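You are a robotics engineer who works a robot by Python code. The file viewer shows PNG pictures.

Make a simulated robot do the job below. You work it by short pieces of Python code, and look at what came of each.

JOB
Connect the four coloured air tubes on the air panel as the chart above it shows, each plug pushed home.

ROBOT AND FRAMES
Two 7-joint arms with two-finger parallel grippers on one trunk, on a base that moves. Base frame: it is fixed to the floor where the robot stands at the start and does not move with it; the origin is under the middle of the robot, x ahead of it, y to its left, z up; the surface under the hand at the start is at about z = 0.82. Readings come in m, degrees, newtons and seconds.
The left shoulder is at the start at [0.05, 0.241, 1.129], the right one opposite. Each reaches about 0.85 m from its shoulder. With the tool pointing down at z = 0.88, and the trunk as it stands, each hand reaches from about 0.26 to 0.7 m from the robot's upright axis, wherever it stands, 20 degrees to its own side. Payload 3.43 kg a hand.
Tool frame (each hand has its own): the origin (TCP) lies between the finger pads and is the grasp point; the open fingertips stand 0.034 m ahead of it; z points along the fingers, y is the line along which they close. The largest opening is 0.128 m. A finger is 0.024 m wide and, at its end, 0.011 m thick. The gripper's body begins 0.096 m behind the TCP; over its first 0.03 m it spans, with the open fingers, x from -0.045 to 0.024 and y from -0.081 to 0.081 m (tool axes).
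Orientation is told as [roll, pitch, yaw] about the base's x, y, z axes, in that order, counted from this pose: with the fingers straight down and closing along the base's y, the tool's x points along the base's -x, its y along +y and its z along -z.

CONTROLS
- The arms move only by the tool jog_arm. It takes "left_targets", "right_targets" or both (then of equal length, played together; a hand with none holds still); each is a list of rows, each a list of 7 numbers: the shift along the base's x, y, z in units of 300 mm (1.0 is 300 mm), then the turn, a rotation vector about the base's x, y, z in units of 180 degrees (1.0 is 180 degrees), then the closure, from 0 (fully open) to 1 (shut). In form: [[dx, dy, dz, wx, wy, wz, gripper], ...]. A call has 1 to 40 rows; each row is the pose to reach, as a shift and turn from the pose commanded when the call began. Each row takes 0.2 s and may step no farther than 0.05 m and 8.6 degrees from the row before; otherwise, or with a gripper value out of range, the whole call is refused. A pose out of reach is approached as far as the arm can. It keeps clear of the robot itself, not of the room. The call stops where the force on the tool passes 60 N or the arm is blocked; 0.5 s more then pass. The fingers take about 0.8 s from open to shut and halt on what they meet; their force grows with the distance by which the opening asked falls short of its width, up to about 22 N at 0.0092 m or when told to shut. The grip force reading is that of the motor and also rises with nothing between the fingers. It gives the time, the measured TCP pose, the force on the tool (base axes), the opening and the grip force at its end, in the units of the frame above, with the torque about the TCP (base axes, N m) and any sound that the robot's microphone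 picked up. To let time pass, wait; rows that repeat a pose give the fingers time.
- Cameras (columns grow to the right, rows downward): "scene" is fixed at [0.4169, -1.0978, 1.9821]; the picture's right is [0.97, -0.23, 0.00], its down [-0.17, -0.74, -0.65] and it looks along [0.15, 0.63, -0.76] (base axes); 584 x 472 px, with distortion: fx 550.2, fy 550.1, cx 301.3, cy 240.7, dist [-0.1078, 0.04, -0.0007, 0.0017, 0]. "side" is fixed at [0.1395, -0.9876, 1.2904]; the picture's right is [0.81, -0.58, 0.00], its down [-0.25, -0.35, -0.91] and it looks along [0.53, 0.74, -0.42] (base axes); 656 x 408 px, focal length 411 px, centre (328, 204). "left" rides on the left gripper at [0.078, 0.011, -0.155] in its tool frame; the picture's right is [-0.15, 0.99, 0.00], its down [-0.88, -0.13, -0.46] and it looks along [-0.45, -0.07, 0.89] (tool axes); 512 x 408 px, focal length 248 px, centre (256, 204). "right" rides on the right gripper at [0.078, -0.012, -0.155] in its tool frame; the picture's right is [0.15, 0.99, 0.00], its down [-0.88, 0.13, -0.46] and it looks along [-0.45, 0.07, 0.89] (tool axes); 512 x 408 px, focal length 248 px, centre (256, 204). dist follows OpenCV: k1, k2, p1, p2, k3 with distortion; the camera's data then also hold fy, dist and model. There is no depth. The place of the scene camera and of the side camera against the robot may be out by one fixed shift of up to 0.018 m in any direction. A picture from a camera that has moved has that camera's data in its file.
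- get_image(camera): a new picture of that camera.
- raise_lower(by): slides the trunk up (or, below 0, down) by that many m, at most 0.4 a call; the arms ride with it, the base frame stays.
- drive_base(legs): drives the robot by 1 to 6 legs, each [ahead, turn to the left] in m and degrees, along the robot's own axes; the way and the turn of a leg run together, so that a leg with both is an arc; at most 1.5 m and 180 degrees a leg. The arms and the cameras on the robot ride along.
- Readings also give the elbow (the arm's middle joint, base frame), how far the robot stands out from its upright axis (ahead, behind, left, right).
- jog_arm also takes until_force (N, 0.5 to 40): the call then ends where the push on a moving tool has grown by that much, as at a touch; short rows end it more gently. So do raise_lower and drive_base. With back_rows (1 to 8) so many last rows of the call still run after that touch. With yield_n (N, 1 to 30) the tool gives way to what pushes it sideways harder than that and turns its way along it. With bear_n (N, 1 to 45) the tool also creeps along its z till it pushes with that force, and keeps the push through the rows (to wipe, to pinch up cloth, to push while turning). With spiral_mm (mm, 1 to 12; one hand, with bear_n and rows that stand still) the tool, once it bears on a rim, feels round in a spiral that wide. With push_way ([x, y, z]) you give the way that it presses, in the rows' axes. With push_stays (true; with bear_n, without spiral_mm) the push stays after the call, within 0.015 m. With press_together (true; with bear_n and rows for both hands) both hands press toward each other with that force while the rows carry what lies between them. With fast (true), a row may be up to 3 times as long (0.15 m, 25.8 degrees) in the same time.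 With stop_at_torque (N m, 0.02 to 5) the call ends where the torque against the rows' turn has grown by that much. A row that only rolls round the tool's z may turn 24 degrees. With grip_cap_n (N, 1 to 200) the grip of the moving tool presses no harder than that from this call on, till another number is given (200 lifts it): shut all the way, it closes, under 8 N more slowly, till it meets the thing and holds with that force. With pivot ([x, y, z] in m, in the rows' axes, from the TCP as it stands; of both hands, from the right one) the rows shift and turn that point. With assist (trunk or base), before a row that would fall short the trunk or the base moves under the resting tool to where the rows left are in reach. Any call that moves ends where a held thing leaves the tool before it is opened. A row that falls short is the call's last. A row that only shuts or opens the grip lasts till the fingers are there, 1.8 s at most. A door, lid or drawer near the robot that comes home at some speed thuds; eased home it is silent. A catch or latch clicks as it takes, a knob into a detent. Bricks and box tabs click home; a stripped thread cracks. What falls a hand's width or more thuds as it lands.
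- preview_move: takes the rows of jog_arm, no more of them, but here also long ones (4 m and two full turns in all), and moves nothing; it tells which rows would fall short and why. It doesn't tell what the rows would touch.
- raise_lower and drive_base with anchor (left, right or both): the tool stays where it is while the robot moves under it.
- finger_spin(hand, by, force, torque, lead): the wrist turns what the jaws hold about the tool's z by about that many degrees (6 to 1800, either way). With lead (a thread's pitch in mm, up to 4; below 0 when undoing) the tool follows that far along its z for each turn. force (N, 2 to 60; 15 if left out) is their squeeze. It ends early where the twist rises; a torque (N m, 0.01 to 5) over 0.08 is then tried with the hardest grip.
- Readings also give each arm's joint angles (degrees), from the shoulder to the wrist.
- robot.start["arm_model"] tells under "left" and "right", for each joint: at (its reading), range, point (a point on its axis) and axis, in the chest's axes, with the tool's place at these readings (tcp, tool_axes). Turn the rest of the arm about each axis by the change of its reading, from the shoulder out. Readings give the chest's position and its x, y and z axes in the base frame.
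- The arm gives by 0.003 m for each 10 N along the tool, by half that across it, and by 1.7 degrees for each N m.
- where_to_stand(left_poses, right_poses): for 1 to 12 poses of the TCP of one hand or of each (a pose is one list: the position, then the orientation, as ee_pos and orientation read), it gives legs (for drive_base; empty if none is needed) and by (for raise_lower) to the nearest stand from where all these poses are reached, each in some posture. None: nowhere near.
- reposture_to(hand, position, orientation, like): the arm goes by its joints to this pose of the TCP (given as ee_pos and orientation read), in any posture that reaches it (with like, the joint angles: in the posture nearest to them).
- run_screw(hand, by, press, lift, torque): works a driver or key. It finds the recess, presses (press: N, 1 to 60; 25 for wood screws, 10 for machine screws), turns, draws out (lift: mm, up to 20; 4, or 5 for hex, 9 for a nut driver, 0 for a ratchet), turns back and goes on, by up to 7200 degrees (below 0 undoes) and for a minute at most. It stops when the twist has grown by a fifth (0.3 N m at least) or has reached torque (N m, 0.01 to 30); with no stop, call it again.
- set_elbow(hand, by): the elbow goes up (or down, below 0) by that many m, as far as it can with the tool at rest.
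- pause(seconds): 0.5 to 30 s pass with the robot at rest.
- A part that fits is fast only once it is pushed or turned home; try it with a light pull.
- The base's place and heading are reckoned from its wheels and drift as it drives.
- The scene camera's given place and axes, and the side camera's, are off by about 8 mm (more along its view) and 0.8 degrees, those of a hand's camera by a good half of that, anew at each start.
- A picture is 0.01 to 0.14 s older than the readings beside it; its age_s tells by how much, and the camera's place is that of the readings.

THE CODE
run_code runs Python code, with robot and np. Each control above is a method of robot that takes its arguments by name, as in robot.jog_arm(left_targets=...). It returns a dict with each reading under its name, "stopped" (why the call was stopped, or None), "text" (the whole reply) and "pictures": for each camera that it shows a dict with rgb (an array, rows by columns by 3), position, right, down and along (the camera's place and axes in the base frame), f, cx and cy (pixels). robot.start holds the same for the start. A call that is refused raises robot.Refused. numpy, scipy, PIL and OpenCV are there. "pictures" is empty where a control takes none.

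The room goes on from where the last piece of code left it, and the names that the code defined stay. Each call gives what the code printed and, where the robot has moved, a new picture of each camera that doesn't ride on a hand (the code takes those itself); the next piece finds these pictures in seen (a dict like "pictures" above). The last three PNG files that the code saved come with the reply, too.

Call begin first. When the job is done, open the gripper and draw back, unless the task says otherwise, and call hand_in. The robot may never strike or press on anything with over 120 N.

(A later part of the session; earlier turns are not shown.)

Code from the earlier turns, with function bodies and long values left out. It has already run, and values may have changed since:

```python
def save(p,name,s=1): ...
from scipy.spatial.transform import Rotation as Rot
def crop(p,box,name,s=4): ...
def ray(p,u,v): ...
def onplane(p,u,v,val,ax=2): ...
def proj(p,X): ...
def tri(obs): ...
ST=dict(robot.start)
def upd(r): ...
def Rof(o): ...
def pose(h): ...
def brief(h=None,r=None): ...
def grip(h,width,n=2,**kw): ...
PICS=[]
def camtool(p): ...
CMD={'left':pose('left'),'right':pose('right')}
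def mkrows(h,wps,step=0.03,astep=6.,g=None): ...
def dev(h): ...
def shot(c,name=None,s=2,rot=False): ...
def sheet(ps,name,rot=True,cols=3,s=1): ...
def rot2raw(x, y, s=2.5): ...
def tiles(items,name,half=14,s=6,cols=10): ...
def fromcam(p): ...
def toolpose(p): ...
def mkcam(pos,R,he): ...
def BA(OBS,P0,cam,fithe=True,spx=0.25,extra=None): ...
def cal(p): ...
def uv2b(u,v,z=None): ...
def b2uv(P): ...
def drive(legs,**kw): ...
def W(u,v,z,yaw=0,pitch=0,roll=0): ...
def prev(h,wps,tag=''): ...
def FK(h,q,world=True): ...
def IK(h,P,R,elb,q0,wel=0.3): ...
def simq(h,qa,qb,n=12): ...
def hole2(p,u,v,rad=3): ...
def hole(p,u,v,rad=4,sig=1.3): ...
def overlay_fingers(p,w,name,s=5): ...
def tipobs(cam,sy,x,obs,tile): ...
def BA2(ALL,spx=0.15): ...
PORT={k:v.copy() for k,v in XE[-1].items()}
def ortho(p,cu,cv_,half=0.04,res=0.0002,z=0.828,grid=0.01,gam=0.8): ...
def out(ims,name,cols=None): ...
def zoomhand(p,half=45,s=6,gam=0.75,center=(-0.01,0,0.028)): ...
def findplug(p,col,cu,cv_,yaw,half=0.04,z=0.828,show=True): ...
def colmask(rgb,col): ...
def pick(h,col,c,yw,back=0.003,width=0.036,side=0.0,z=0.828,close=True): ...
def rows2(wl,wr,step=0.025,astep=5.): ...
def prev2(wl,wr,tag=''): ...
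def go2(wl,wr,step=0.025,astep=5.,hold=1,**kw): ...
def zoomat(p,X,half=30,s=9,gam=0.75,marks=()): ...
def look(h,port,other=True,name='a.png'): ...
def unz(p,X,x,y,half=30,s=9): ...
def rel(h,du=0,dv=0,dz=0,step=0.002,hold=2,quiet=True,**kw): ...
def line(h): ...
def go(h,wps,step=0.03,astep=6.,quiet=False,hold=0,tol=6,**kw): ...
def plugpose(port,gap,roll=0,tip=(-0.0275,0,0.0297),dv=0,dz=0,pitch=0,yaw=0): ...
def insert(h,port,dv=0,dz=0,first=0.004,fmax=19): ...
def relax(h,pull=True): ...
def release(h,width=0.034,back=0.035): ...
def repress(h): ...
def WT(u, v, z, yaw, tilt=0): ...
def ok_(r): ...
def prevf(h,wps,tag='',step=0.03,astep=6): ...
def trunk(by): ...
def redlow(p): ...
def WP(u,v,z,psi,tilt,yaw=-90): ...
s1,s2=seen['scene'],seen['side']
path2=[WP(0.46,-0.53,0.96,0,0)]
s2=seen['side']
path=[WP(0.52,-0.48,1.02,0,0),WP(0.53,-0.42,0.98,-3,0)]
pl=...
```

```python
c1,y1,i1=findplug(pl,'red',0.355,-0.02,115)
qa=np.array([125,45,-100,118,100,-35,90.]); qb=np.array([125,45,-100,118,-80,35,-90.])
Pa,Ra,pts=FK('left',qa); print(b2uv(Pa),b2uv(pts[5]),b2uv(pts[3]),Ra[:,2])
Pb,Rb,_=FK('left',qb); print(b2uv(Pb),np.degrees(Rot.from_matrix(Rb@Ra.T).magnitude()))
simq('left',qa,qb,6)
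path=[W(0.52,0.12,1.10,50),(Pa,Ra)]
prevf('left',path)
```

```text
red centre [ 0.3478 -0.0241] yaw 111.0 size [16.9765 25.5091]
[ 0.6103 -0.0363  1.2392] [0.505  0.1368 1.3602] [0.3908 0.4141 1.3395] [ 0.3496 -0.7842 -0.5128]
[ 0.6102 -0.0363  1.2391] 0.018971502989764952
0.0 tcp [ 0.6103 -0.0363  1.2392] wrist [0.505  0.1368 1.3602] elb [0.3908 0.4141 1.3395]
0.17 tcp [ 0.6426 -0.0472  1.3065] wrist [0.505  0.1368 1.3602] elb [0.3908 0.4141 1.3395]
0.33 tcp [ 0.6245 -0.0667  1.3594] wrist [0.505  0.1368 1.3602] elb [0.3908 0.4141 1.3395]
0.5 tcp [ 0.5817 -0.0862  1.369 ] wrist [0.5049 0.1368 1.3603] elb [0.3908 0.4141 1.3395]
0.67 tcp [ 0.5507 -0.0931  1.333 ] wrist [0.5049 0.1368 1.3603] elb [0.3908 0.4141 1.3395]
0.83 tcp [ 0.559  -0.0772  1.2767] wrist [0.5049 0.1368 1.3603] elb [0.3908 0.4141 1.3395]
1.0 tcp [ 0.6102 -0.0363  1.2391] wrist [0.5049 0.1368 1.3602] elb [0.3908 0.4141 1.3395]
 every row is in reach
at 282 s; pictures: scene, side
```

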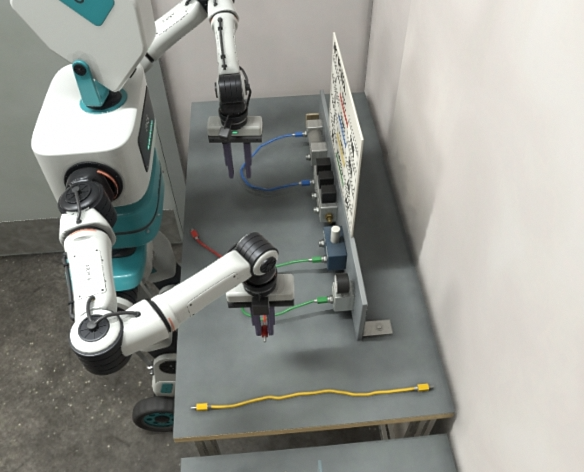

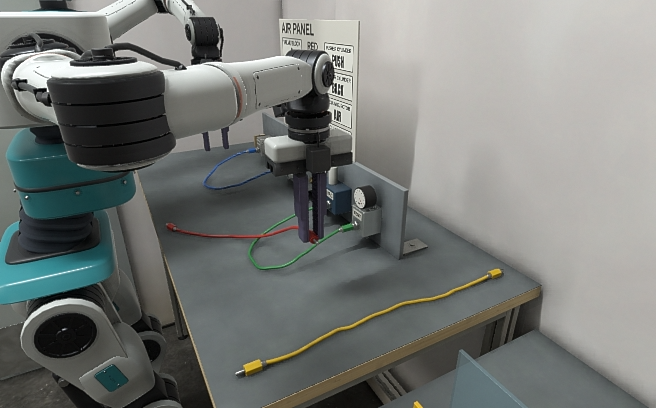

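```python
go('left',path,hold=1)
q=np.array(ST['left_joint angles']); qb=q.copy(); qb[4]-=180; qb[5]*=-1; qb[6]-=180
print(qb); simq('left',q,qb,6)
mx=max(b2uv(FK('left',q+(qb-q)*s)[0])[0] for s in np.linspace(0,1,20))
if mx<0.67 and abs(qb[6])<170:
    r=upd(robot.reposture_to(hand='left',position=ST['left_ee_pos'],orientation=ST['left_orientation'],like=[float(x) for x in qb]))
    CMD['left']=pose('left'); brief('left')
```

```text
left t 285.8 pos [0.6009, -0.1134, 1.2409] ori [-57.3, -18.7, 12.3] F [-0.3, -0.1, -0.6] T [0.0, -0.01, 0.02] w 0.0337 gf 0.0 elb [0.4567, 0.3597, 1.2999] q [113.7, 45.8, -86.7, 118.0, 94.5, -43.3, 91.0]
   ["left joints allow a turn about the tool's z of: [260.0, -80.0]", 'stops so far: 1']
   dev [0.1 0.1 1.7] [-0.  -0.1 -0.1]
[113.7  45.8 -86.7 118.  -85.5  43.3 -89. ]
0.0 tcp [ 0.6113 -0.0347  1.2395] wrist [0.5059 0.1384 1.3604] elb [0.4094 0.417  1.3015]
0.17 tcp [ 0.6478 -0.0464  1.3231] wrist [0.5059 0.1384 1.3604] elb [0.4094 0.417  1.3015]
0.33 tcp [ 0.6226 -0.0647  1.389 ] wrist [0.5059 0.1384 1.3605] elb [0.4094 0.417  1.3015]
0.5 tcp [ 0.5682 -0.0857  1.4004] wrist [0.5059 0.1384 1.3605] elb [0.4094 0.417  1.3015]
0.67 tcp [ 0.5318 -0.0961  1.3548] wrist [0.5058 0.1384 1.3605] elb [0.4094 0.417  1.3015]
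0.83 tcp [ 0.5463 -0.0815  1.2848] wrist [0.5058 0.1384 1.3605] elb [0.4094 0.417  1.3015]
1.0 tcp [ 0.6112 -0.0347  1.2395] wrist [0.5058 0.1384 1.3605] elb [0.4094 0.417  1.3015]
left t 290.3 pos [0.6006, -0.1136, 1.2414] ori [-57.3, -18.7, 12.2] F [0.1, 0.3, 0.2] T [-0.02, 0.05, 0.01] w 0.0337 gf 0.1 elb [0.4628, 0.3604, 1.2949] q [111.5, 45.7, -84.3, 117.9, -86.2, 44.6, -89.2]
   ['stops so far: 1']
at 290 s; pictures: scene, side
```

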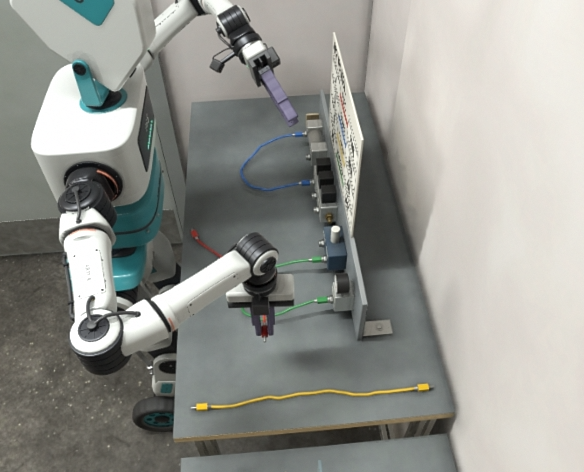

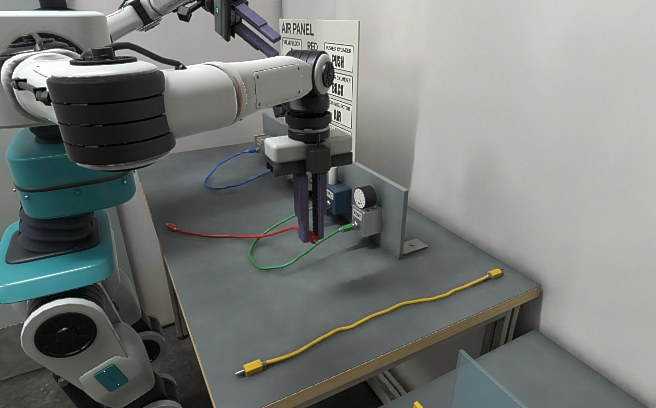

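```python
path=[W(0.54,0.14,1.10,40),W(0.52,0.20,1.06,100)]
if prevf('left',path): go('left',path,hold=1)
for u,v,y in [(0.41,-0.05,130),(0.43,-0.08,135),(0.45,-0.08,145),(0.45,-0.11,130),(0.48,-0.05,160)]:
    prevf('left',[W(u,v,0.95,y),W(u,v,0.856,y)],(u,v,y))
prevf('right',[WP(0.60,-0.30,1.10,-15,10),WP(0.66,-0.18,1.24,-40,25)])
```

```text
every row is in reach
left t 295.1 pos [0.542, 0.1319, 1.0588] ori [0.1, 0.2, 93.0] F [-0.6, -0.4, -0.1] T [-0.03, -0.02, 0.04] w 0.0337 gf 0.0 elb [0.4157, 0.4059, 1.2986] q [120.7, 56.4, -108.2, 121.6, -71.8, 88.1, -17.9]
   ["left joints allow a turn about the tool's z of: [150.0, -200.0]", 'stops so far: 1']
   dev [ 0.8 -0.4 -1.2] [-0.2  0.1  0.3]
(0.41, -0.05, 130) every row is in reach
(0.43, -0.08, 135) every row is in reach
(0.45, -0.08, 145) every row is in reach
(0.45, -0.11, 130) every row is in reach
(0.48, -0.05, 160) every row is in reach
 every row is in reach
at 295 s; pictures: scene, side
```

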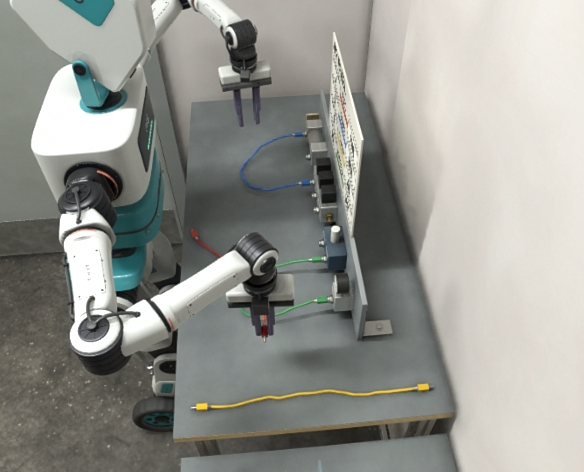

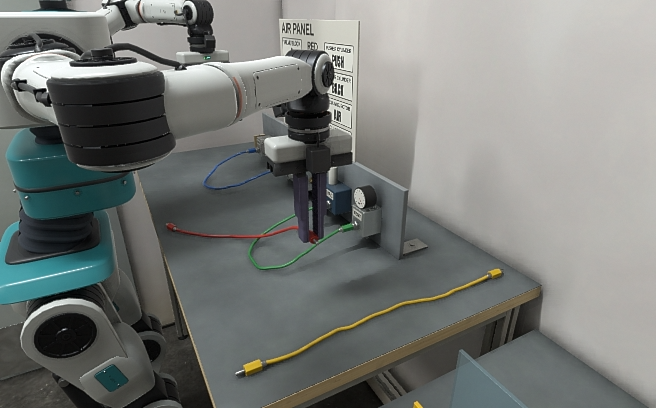

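```python
path=[W(0.61,-0.35,1.08,-62),W(0.65,-0.27,1.19,-48)]
if prevf('right',path):
    go('right',path,step=0.011,astep=3,hold=1)
    go('left',[W(0.47,0.04,1.0,120)],hold=1)
    pl=shot('left','c.png',2,True)
```

```text
every row is in reach
right t 301.0 pos [0.6105, -0.3504, 1.1906] ori [0.1, 0.1, -55.2] F [-0.7, 0.6, 0.2] T [-0.01, -0.01, -0.03] w 0.0146 gf 22.0 elb [0.3686, -0.499, 1.3285] q [119.0, 37.8, -94.7, 78.1, -69.8, 107.3, -89.4]
   ["right joints allow a turn about the tool's z of: [280.0, -80.0]", 'stops so far: 1']
   dev [0.1 0.  0.6] [ 0.1 -0.   0.1]
left t 302.8 pos [0.473, -0.0213, 0.9998] ori [0.1, 0.0, 113.0] F [0.1, 0.0, 0.2] T [-0.01, 0.01, 0.01] w 0.0337 gf 0.0 elb [0.5015, 0.2652, 1.3231] q [114.1, 26.1, -108.6, 124.3, -75.6, 72.2, 32.3]
   ["left joints allow a turn about the tool's z of: [200.0, -180.0]", 'stops so far: 1']
   dev [ 1.7 -1.3 -0.2] [-0.   0.1  0.3]
at 303 s; pictures: scene, side, c.png
```

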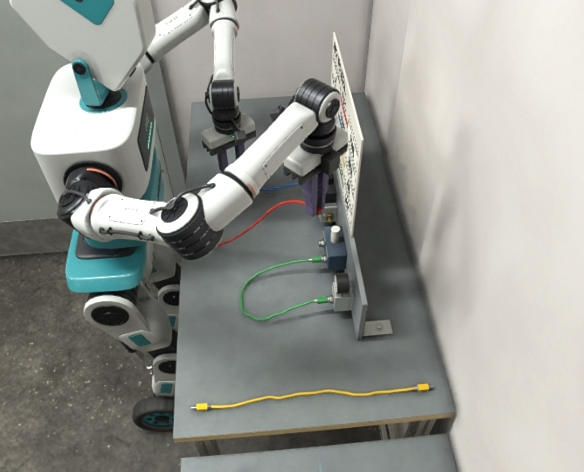

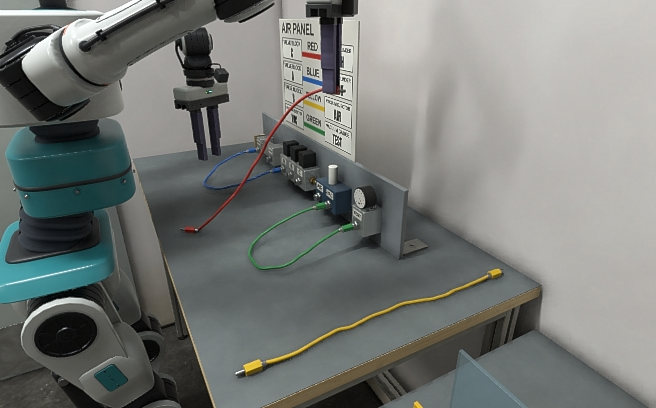

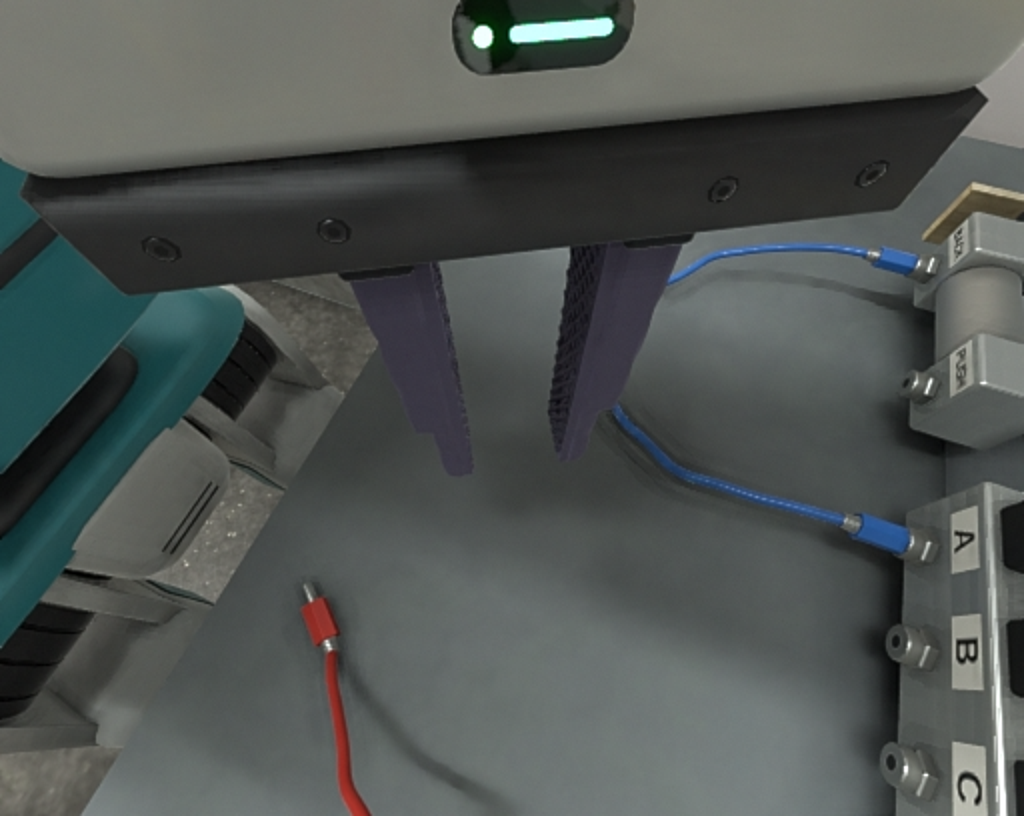

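```python
path=[W(0.655,-0.26,1.245,-48),W(0.66,-0.33,1.17,-52),W(0.66,-0.41,1.06,-58)]
if prevf('right',path):
    go('right',path,step=0.011,astep=3,hold=1)
    pl=shot('left','c.png',2,True)
    out([ortho(pl,0.45,-0.04,half=0.12,res=0.0004,grid=0.04)],'a.png')
```

```text
every row is in reach
right t 308.9 pos [0.603, -0.4897, 1.0597] ori [0.0, 0.2, -65.2] F [0.7, 0.3, 0.4] T [-0.02, 0.01, 0.0] w 0.0146 gf 22.2 elb [0.3084, -0.5617, 1.2888] q [117.1, 54.8, -114.5, 82.6, -74.6, 90.1, -97.2]
   ["right joints allow a turn about the tool's z of: [270.0, -70.0]", 'stops so far: 1']
   dev [ 0.4  0.8 -0.3] [0.2 0.1 0.1]
at 309 s; pictures: scene, side, c.png, a.png
```

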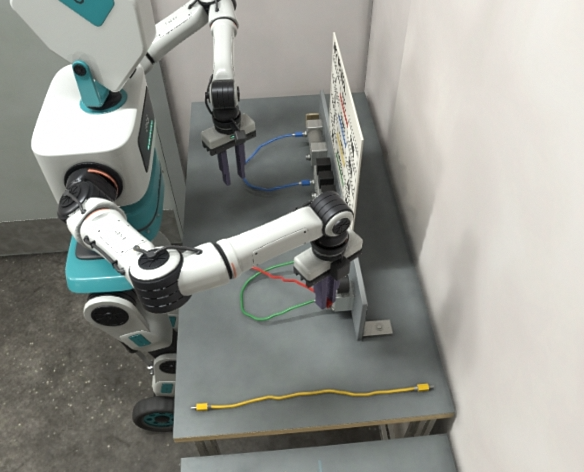

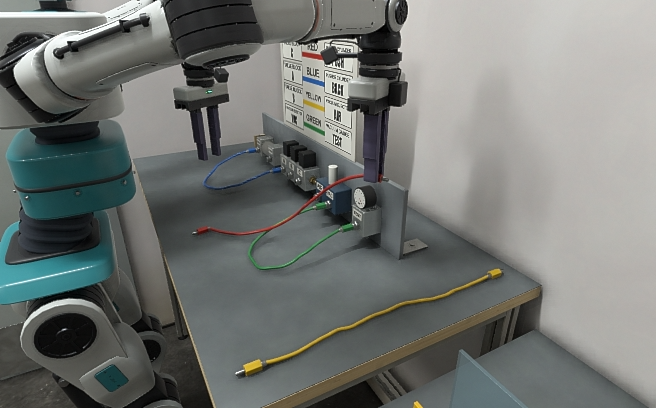

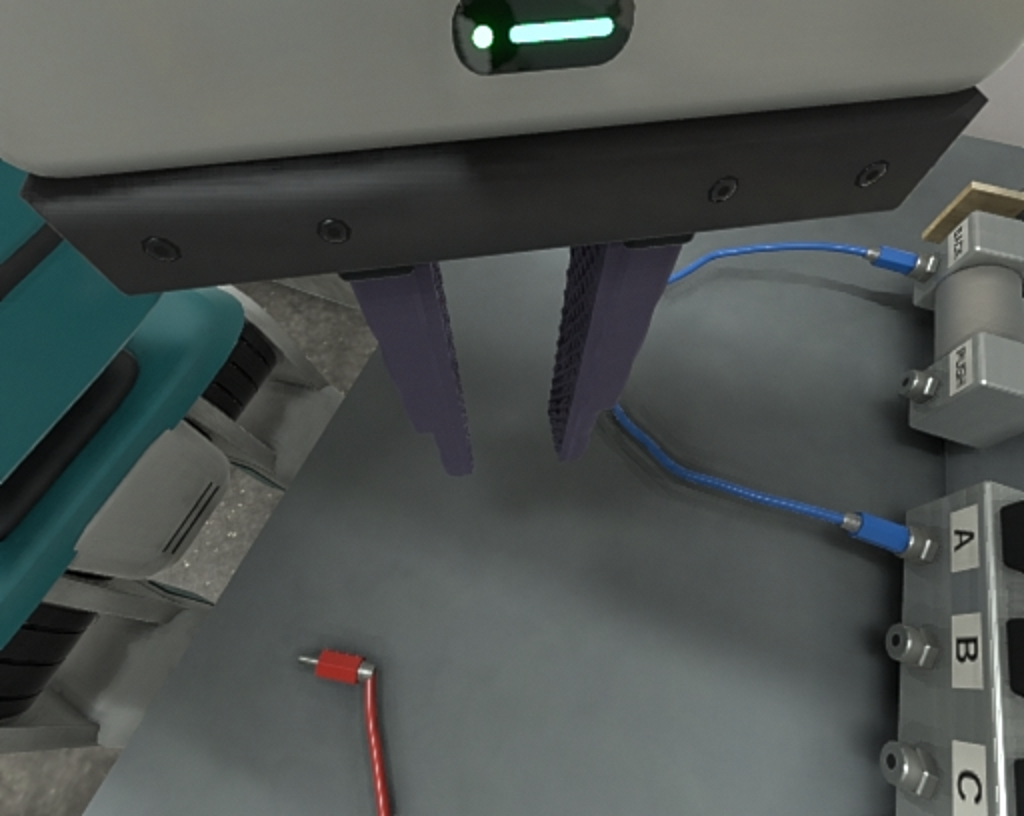

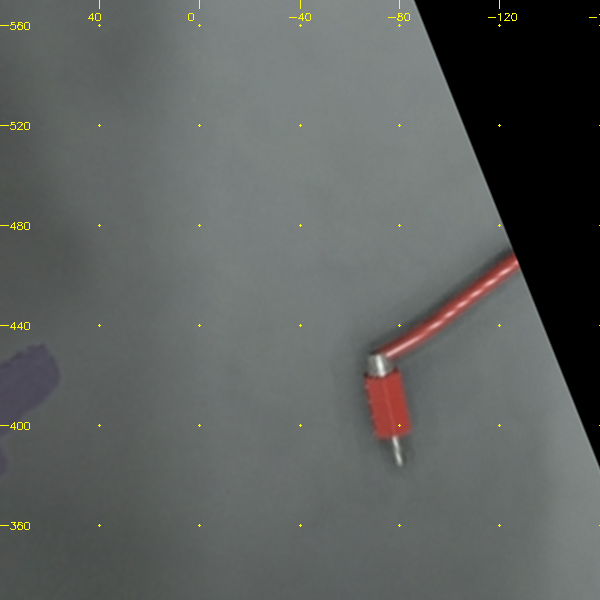

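```python
upd(robot.pause(seconds=2))
pa=shot('left')
path=[W(0.44,-0.05,0.96,150)]
if prevf('left',path): go('left',path,hold=1)
pl=shot('left','c.png',2,True)
out([ortho(p,0.42,-0.08,half=0.05,res=0.0002,grid=0.01) for p in (pa,pl)],'a.png')
```

```text
every row is in reach
left t 312.5 pos [0.4299, -0.105, 0.9588] ori [-0.1, -0.3, 142.8] F [-0.6, -0.3, -0.8] T [-0.02, 0.0, 0.0] w 0.0337 gf 0.1 elb [0.5133, 0.153, 1.3181] q [111.9, 5.8, -110.2, 117.3, -77.0, 65.0, 74.3]
   ["left joints allow a turn about the tool's z of: [240.0, -120.0]", 'stops so far: 1']
   dev [-0.2  0.5 -1.2] [0.3 0.2 0.1]
at 312 s; pictures: scene, side, c.png, a.png
```

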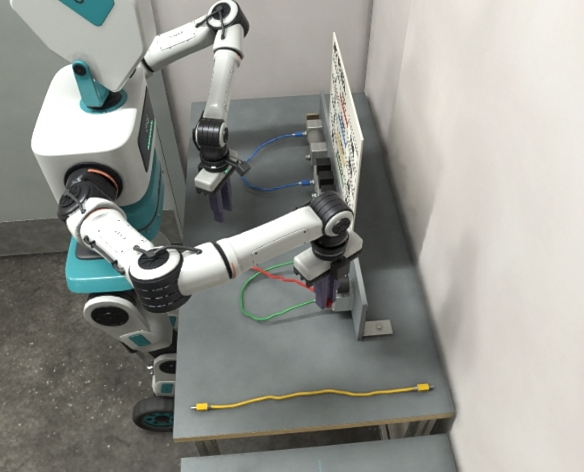

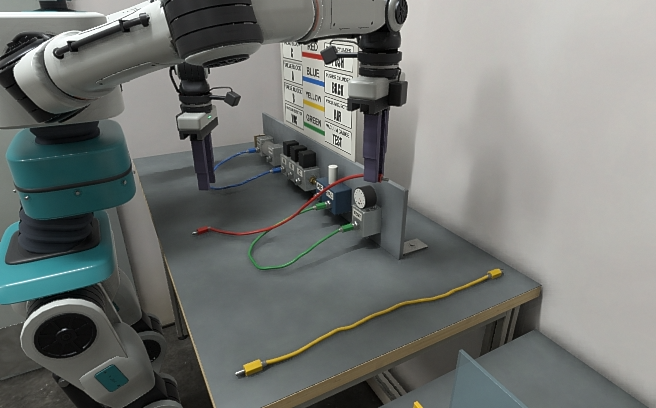

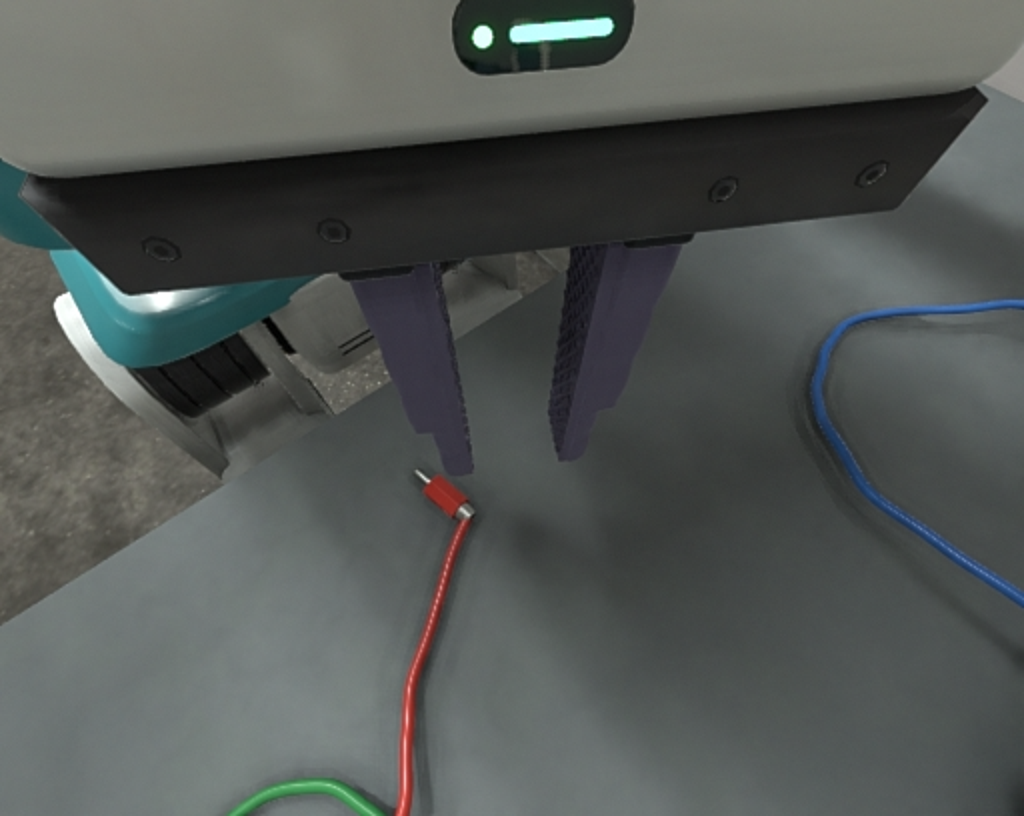

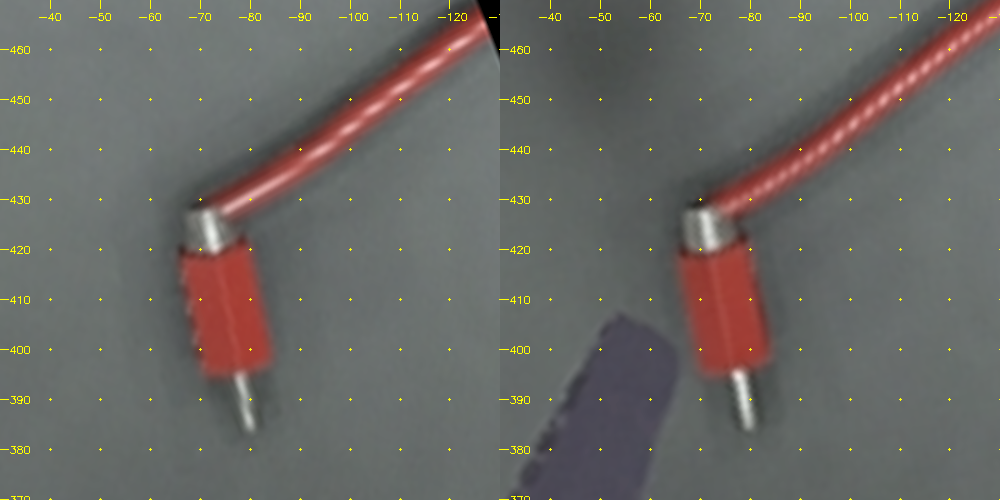

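```python
c1,y1,i1=findplug(pl,'red',0.408,-0.075,190)
if prevf('left',[W(c1[0]+0.003,c1[1],0.895,y1),W(c1[0]+0.003,c1[1],0.856,y1)]):
    q=pick('left','red',c1,y1,width=0.034)
```

```text
red centre [ 0.4082 -0.075 ] yaw 192.0 size [15.6341 25.5542]
 every row is in reach
red centre [ 0.408  -0.0747] yaw 190.7 size [15.0819 25.9363]
off [ 0.6192  0.5628 -1.8063]
left t 315.7 pos [0.3979, -0.1254, 0.8559] ori [-0.1, -0.2, -176.7] F [-0.1, 0.1, -0.1] T [-0.01, -0.01, -0.01] w 0.0337 gf 0.0 elb [0.5139, 0.0842, 1.2742] q [104.0, -7.8, -122.8, 112.9, -89.5, 52.9, 126.6]
   ["left joints allow a turn about the tool's z of: [290.0, -40.0]", 'stops so far: 1']
   dev [-0.4  0.6 -1.4] [ 0.1  0.2 -0.1]
left t 316.7 pos [0.3987, -0.1266, 0.8561] ori [0.0, -0.1, -176.7] F [0.3, -0.4, 0.4] T [0.01, -0.04, -0.01] w 0.0146 gf 22.4 elb [0.5147, 0.0864, 1.2733] q [103.9, -7.7, -122.8, 112.7, -89.4, 52.9, 126.4]
   ["left joints allow a turn about the tool's z of: [290.0, -40.0]", 'stops so far: 1']
at 317 s; pictures: scene, side, a.png
```

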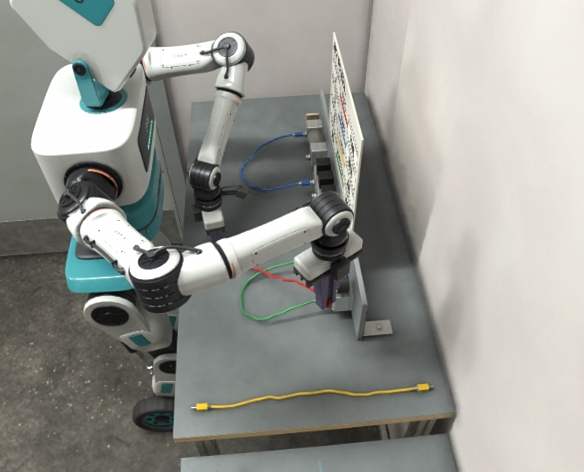

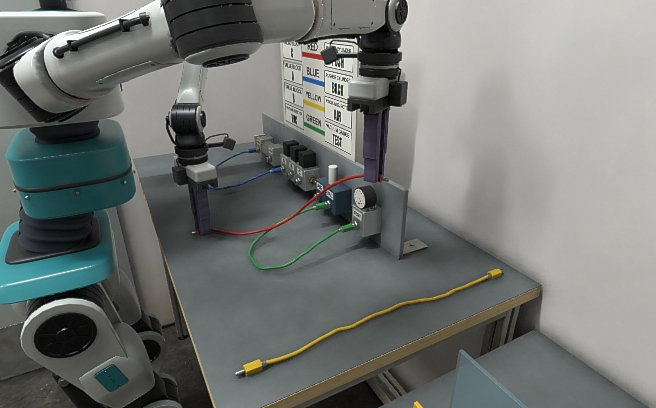

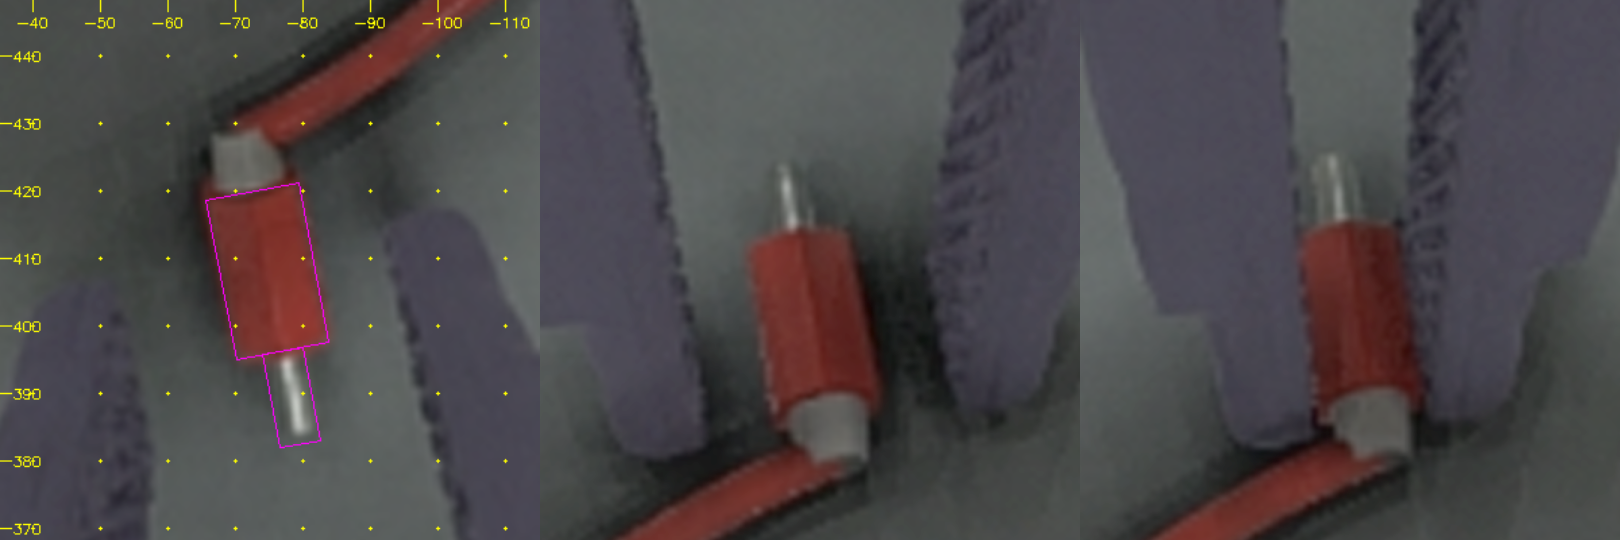

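```python
wl=[W(0.415,-0.075,0.89,170),W(0.44,-0.04,0.96,115),W(0.51,0.07,1.02,70)]
wr=[W(0.655,-0.40,1.06,-58),W(0.64,-0.36,1.05,-56),W(0.62,-0.24,1.04,-42)]
if prev2(wl,wr): go2(wl,wr,step=0.02,astep=5)
pl=shot('left');pr=shot('right'); sheet([pl,pr],'a.png',cols=2,s=1.5)
out([zoomhand(pl),zoomhand(pr)],'b.png')
```

```text
every row is in reach
left t 322.4 pos [0.5172, 0.0042, 1.0202] ori [0.1, -0.1, 62.6] F [0.4, 0.1, 0.5] T [0.0, -0.02, 0.01] w 0.0146 gf 21.5 elb [0.4913, 0.2986, 1.3198] q [113.8, 32.6, -106.7, 119.2, -73.9, 77.8, -28.5]
right t 322.4 pos [0.5829, -0.3163, 1.0404] ori [0.3, 0.0, -49.5] F [0.1, 0.1, 0.0] T [-0.04, 0.03, 0.0] w 0.0146 gf 22.1 elb [0.3613, -0.5236, 1.2981] q [113.4, 42.8, -109.3, 100.3, -73.8, 83.9, -83.7]
   ["left joints allow a turn about the tool's z of: [140.0, -230.0]", "right joints allow a turn about the tool's z of: [270.0, -90.0]", 'stops so far: 1']
   dev left [ 2.4 -0.4  0.2] [ 0.1  0.  -0.1]
   dev right [-1.6  0.5  0.4] [ 0.2 -0.2 -0.2]
at 322 s; pictures: scene, side, a.png, b.png
```

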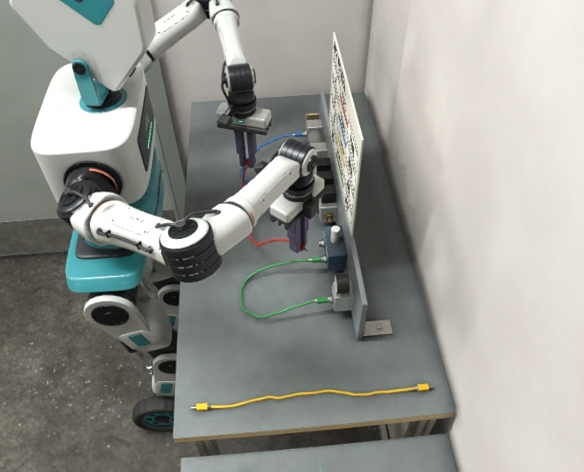

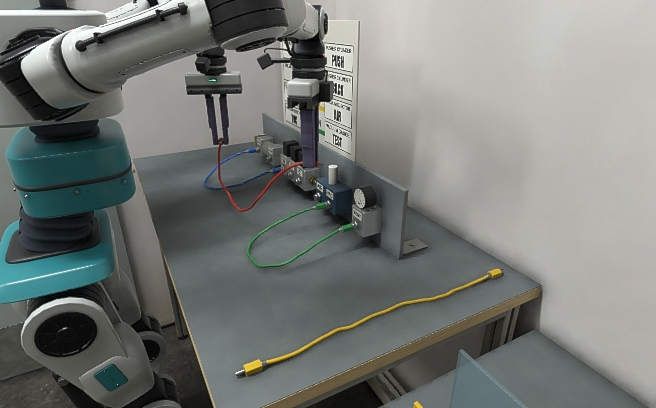

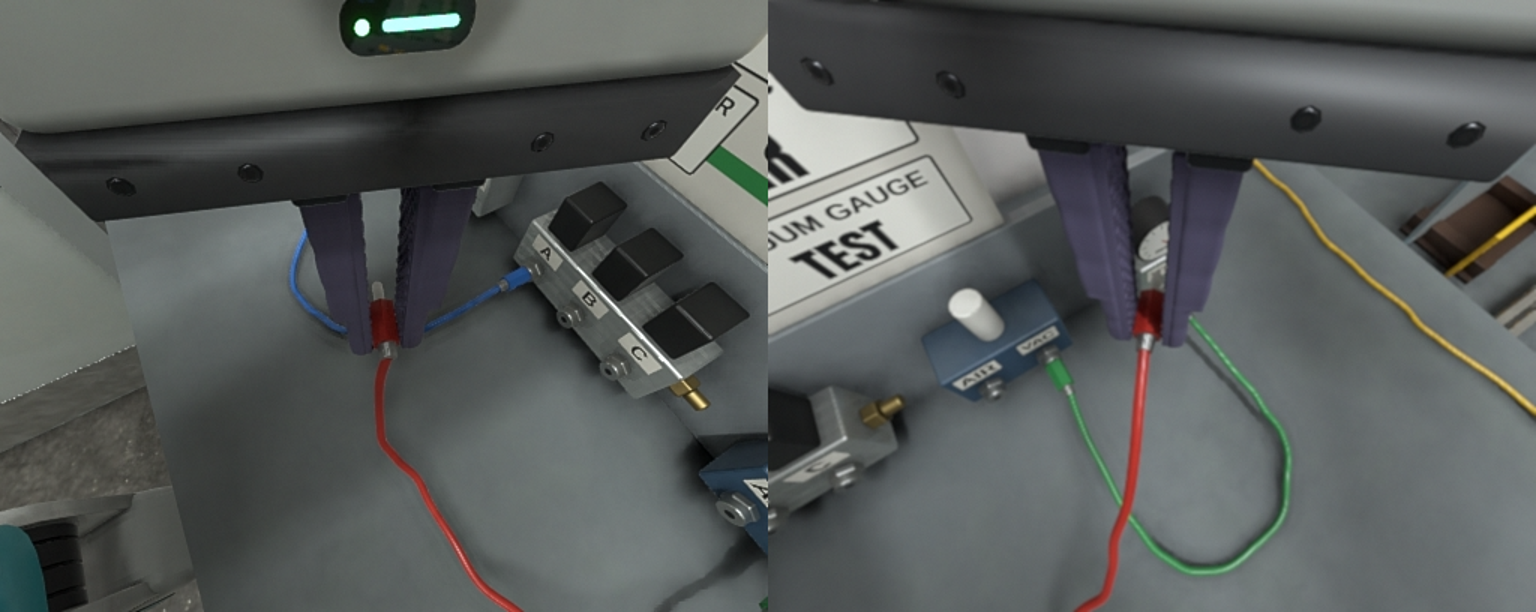

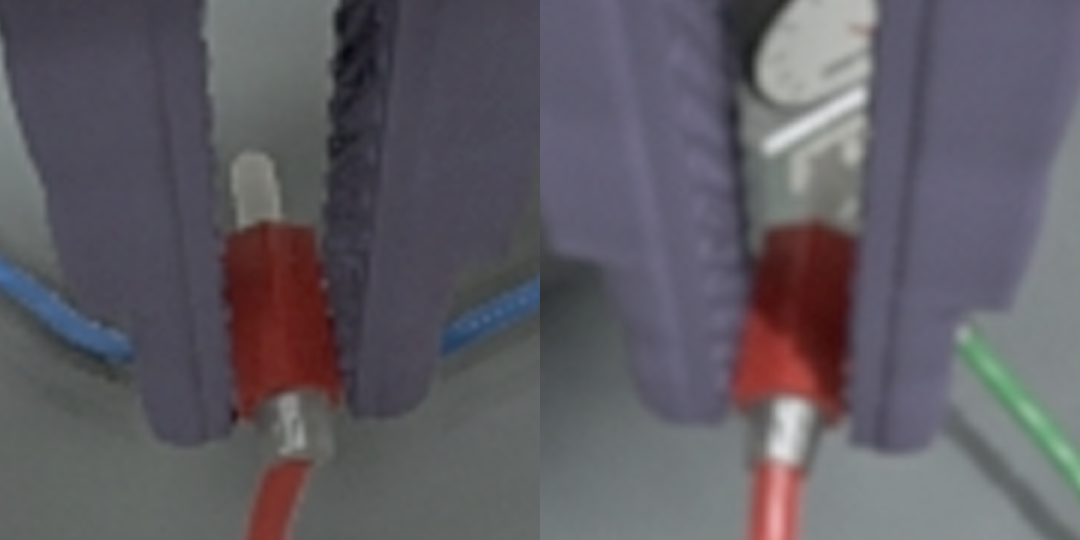

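```python
wl=[W(0.57,0.15,1.05,35),W(0.60,0.215,1.06,5)]
wr=[W(0.61,-0.11,1.05,-22),W(0.60,-0.03,1.06,-5)]
if prev2(wl,wr):
    go2(wl,wr,step=0.02,astep=5)
    trunk(-0.09)
    pl2=shot('left');pr2=shot('right'); sheet([pl2,pr2],'b.png',cols=2,s=1.5)
    cand={}
    for p in (pl,pr,pl2,pr2):
        for k in ('PUSH','B','C','AIR'):
            u,v=proj(cal(p),PORT[k]); h=hole(p,u,v,3)
            if h and h[2]<-4: cand[(p['id'],k)]=h[:2]; print(p['id'],k,np.round(np.array(h[:2])-[u,v],1),round(h[2],1))
    tiles([(PICS[i],*uv,f'{i}{k}') for (i,k),uv in cand.items()],'a.png',cols=6)
```

```text
every row is in reach
left t 325.9 pos [0.6231, 0.1377, 1.0584] ori [0.0, 0.1, -2.1] F [-0.7, 0.0, 0.1] T [-0.01, 0.0, -0.01] w 0.0146 gf 22.1 elb [0.4506, 0.3823, 1.2827] q [112.9, 50.5, -103.7, 103.0, -75.1, 91.1, -124.1]
right t 325.9 pos [0.5908, -0.1056, 1.0594] ori [0.0, 0.1, -12.6] F [-0.8, -0.4, -0.6] T [0.02, -0.03, 0.0] w 0.0146 gf 21.6 elb [0.4481, -0.3691, 1.3138] q [110.9, 10.1, -100.9, 85.2, -68.8, 85.1, -102.2]
   ["left joints allow a turn about the tool's z of: [50.0, -310.0]", "right joints allow a turn about the tool's z of: [300.0, -70.0]", 'stops so far: 1']
   dev left [ 0.6  0.7 -1.6] [0.  0.1 0.2]
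   dev right [-0.5  0.4 -0.6] [ 0.   0.1 -0.3]
left dev [0.7444 0.7815 0.7   ]
right dev [-1.4247  1.0956 -0.4   ]
None [0.1463, -0.054, 1.119] [-0.29, 0.111]
82 PUSH [-6.8 -1.4] -7.7
82 B [ 0.8 -0. ] -17.3
82 C [0.8 0.1] -25.2
82 AIR [ 0.2 -0.1] -26.8
83 C [ 0.3 -1.5] -19.1
83 AIR [ 0.  -1.3] -16.0
84 PUSH [ 0.9 -0.1] -23.4
84 B [1.1 0.1] -11.2
84 C [ 0.7 -0.2] -17.3
85 PUSH [ 0.6 -2. ] -16.9
85 B [ 0.3 -1.2] -11.8
85 C [-0.1  1.1] -5.2
85 AIR [ 0.6 -1.2] -17.5
at 328 s; pictures: scene, side, b.png, a.png
```

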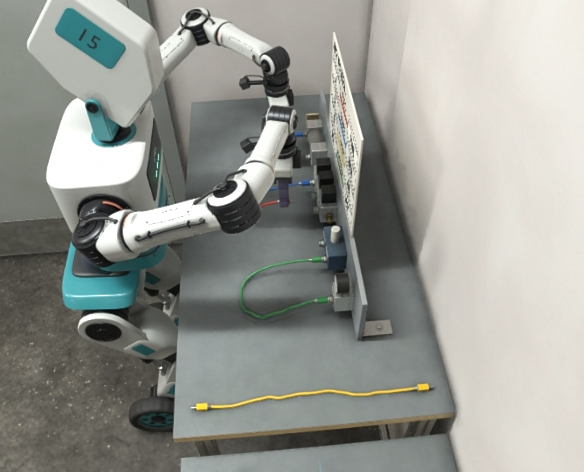

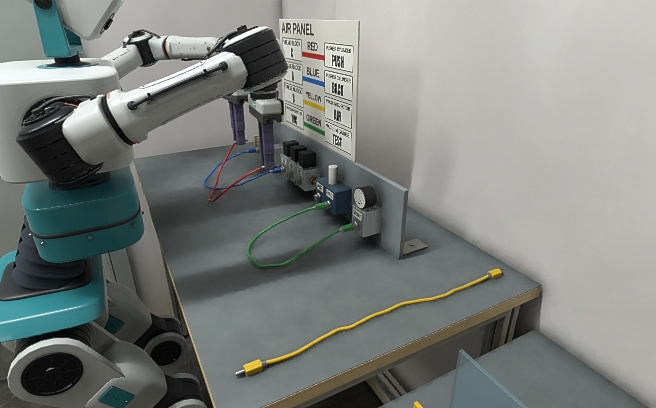

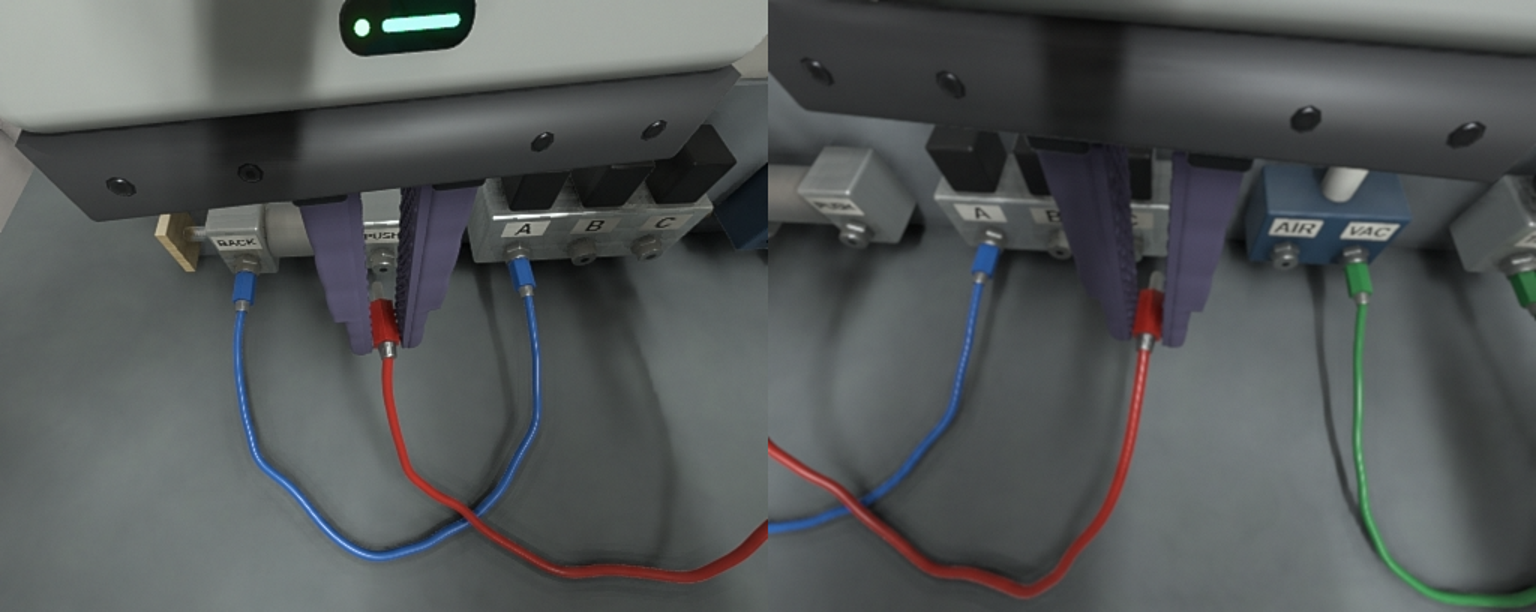

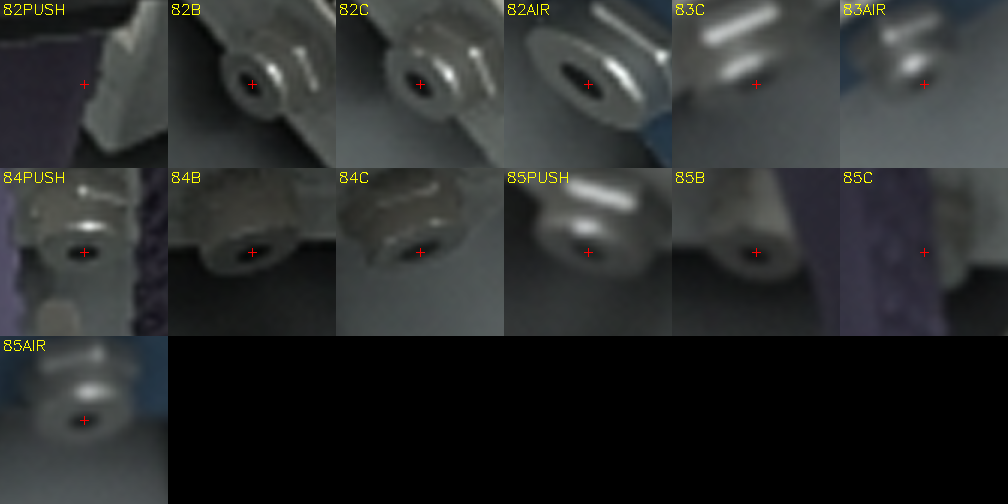

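```python
for k in PORT: PORT[k]=PORT[k]+uv2b(-0.0004,0.0007,0)
def lookf(h,port,other=True):
    p=look(h,port,other); return p
go2([W(0.615,0.212,0.93,0)],[W(0.615,-0.025,0.94,0)],step=0.015)
path=[plugpose('PUSH',0.02,0,dz=0.004,tip=(-0.0275,0,0.0293)),plugpose('PUSH',0.007,0,tip=(-0.0275,0,0.0293))]
if prevf('left',path+[plugpose('PUSH',-0.024,0)]):
    go('left',path,step=0.012,hold=1)
    p=look('left','PUSH')
```

```text
left t 328.7 pos [0.6381, 0.1328, 0.9294] ori [0.1, 0.0, -7.1] F [0.4, 0.4, -0.9] T [0.0, -0.04, 0.02] w 0.0146 gf 20.9 elb [0.4609, 0.376, 1.1778] q [107.5, 49.1, -104.7, 101.2, -79.2, 86.6, -129.8]
right t 328.7 pos [0.6044, -0.1004, 0.9396] ori [-0.2, 0.0, -7.3] F [-0.5, 0.0, 0.0] T [-0.03, -0.02, 0.02] w 0.0146 gf 21.7 elb [0.4569, -0.3606, 1.2056] q [107.3, 8.2, -102.6, 82.0, -71.5, 82.9, -108.9]
   ["left joints allow a turn about the tool's z of: [40.0, -310.0]", "right joints allow a turn about the tool's z of: [310.0, -60.0]", 'stops so far: 1']
   dev left [ 1.1  0.7 -0.6] [ 0.1 -0.   0.2]
   dev right [-2.4  2.5 -0.4] [-0.2  0.  -0. ]
 every row is in reach
left t 330.0 pos [0.6688, 0.1269, 0.9033] ori [0.1, -0.2, -7.4] F [0.1, 0.7, 0.0] T [0.0, 0.04, 0.01] w 0.0146 gf 21.9 elb [0.4722, 0.3553, 1.1649] q [103.4, 45.0, -105.1, 93.3, -81.0, 83.9, -134.0]
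   ["left joints allow a turn about the tool's z of: [30.0, -310.0]", 'stops so far: 1']
   dev [-0.7 -0.  -1. ] [ 0.1 -0.2  0. ]
tool [0.648  0.2107 0.9035] cmd [0.648  0.211  0.9043] port [0.6825 0.2109 0.875 ]
at 330 s; pictures: scene, side, a.png
```

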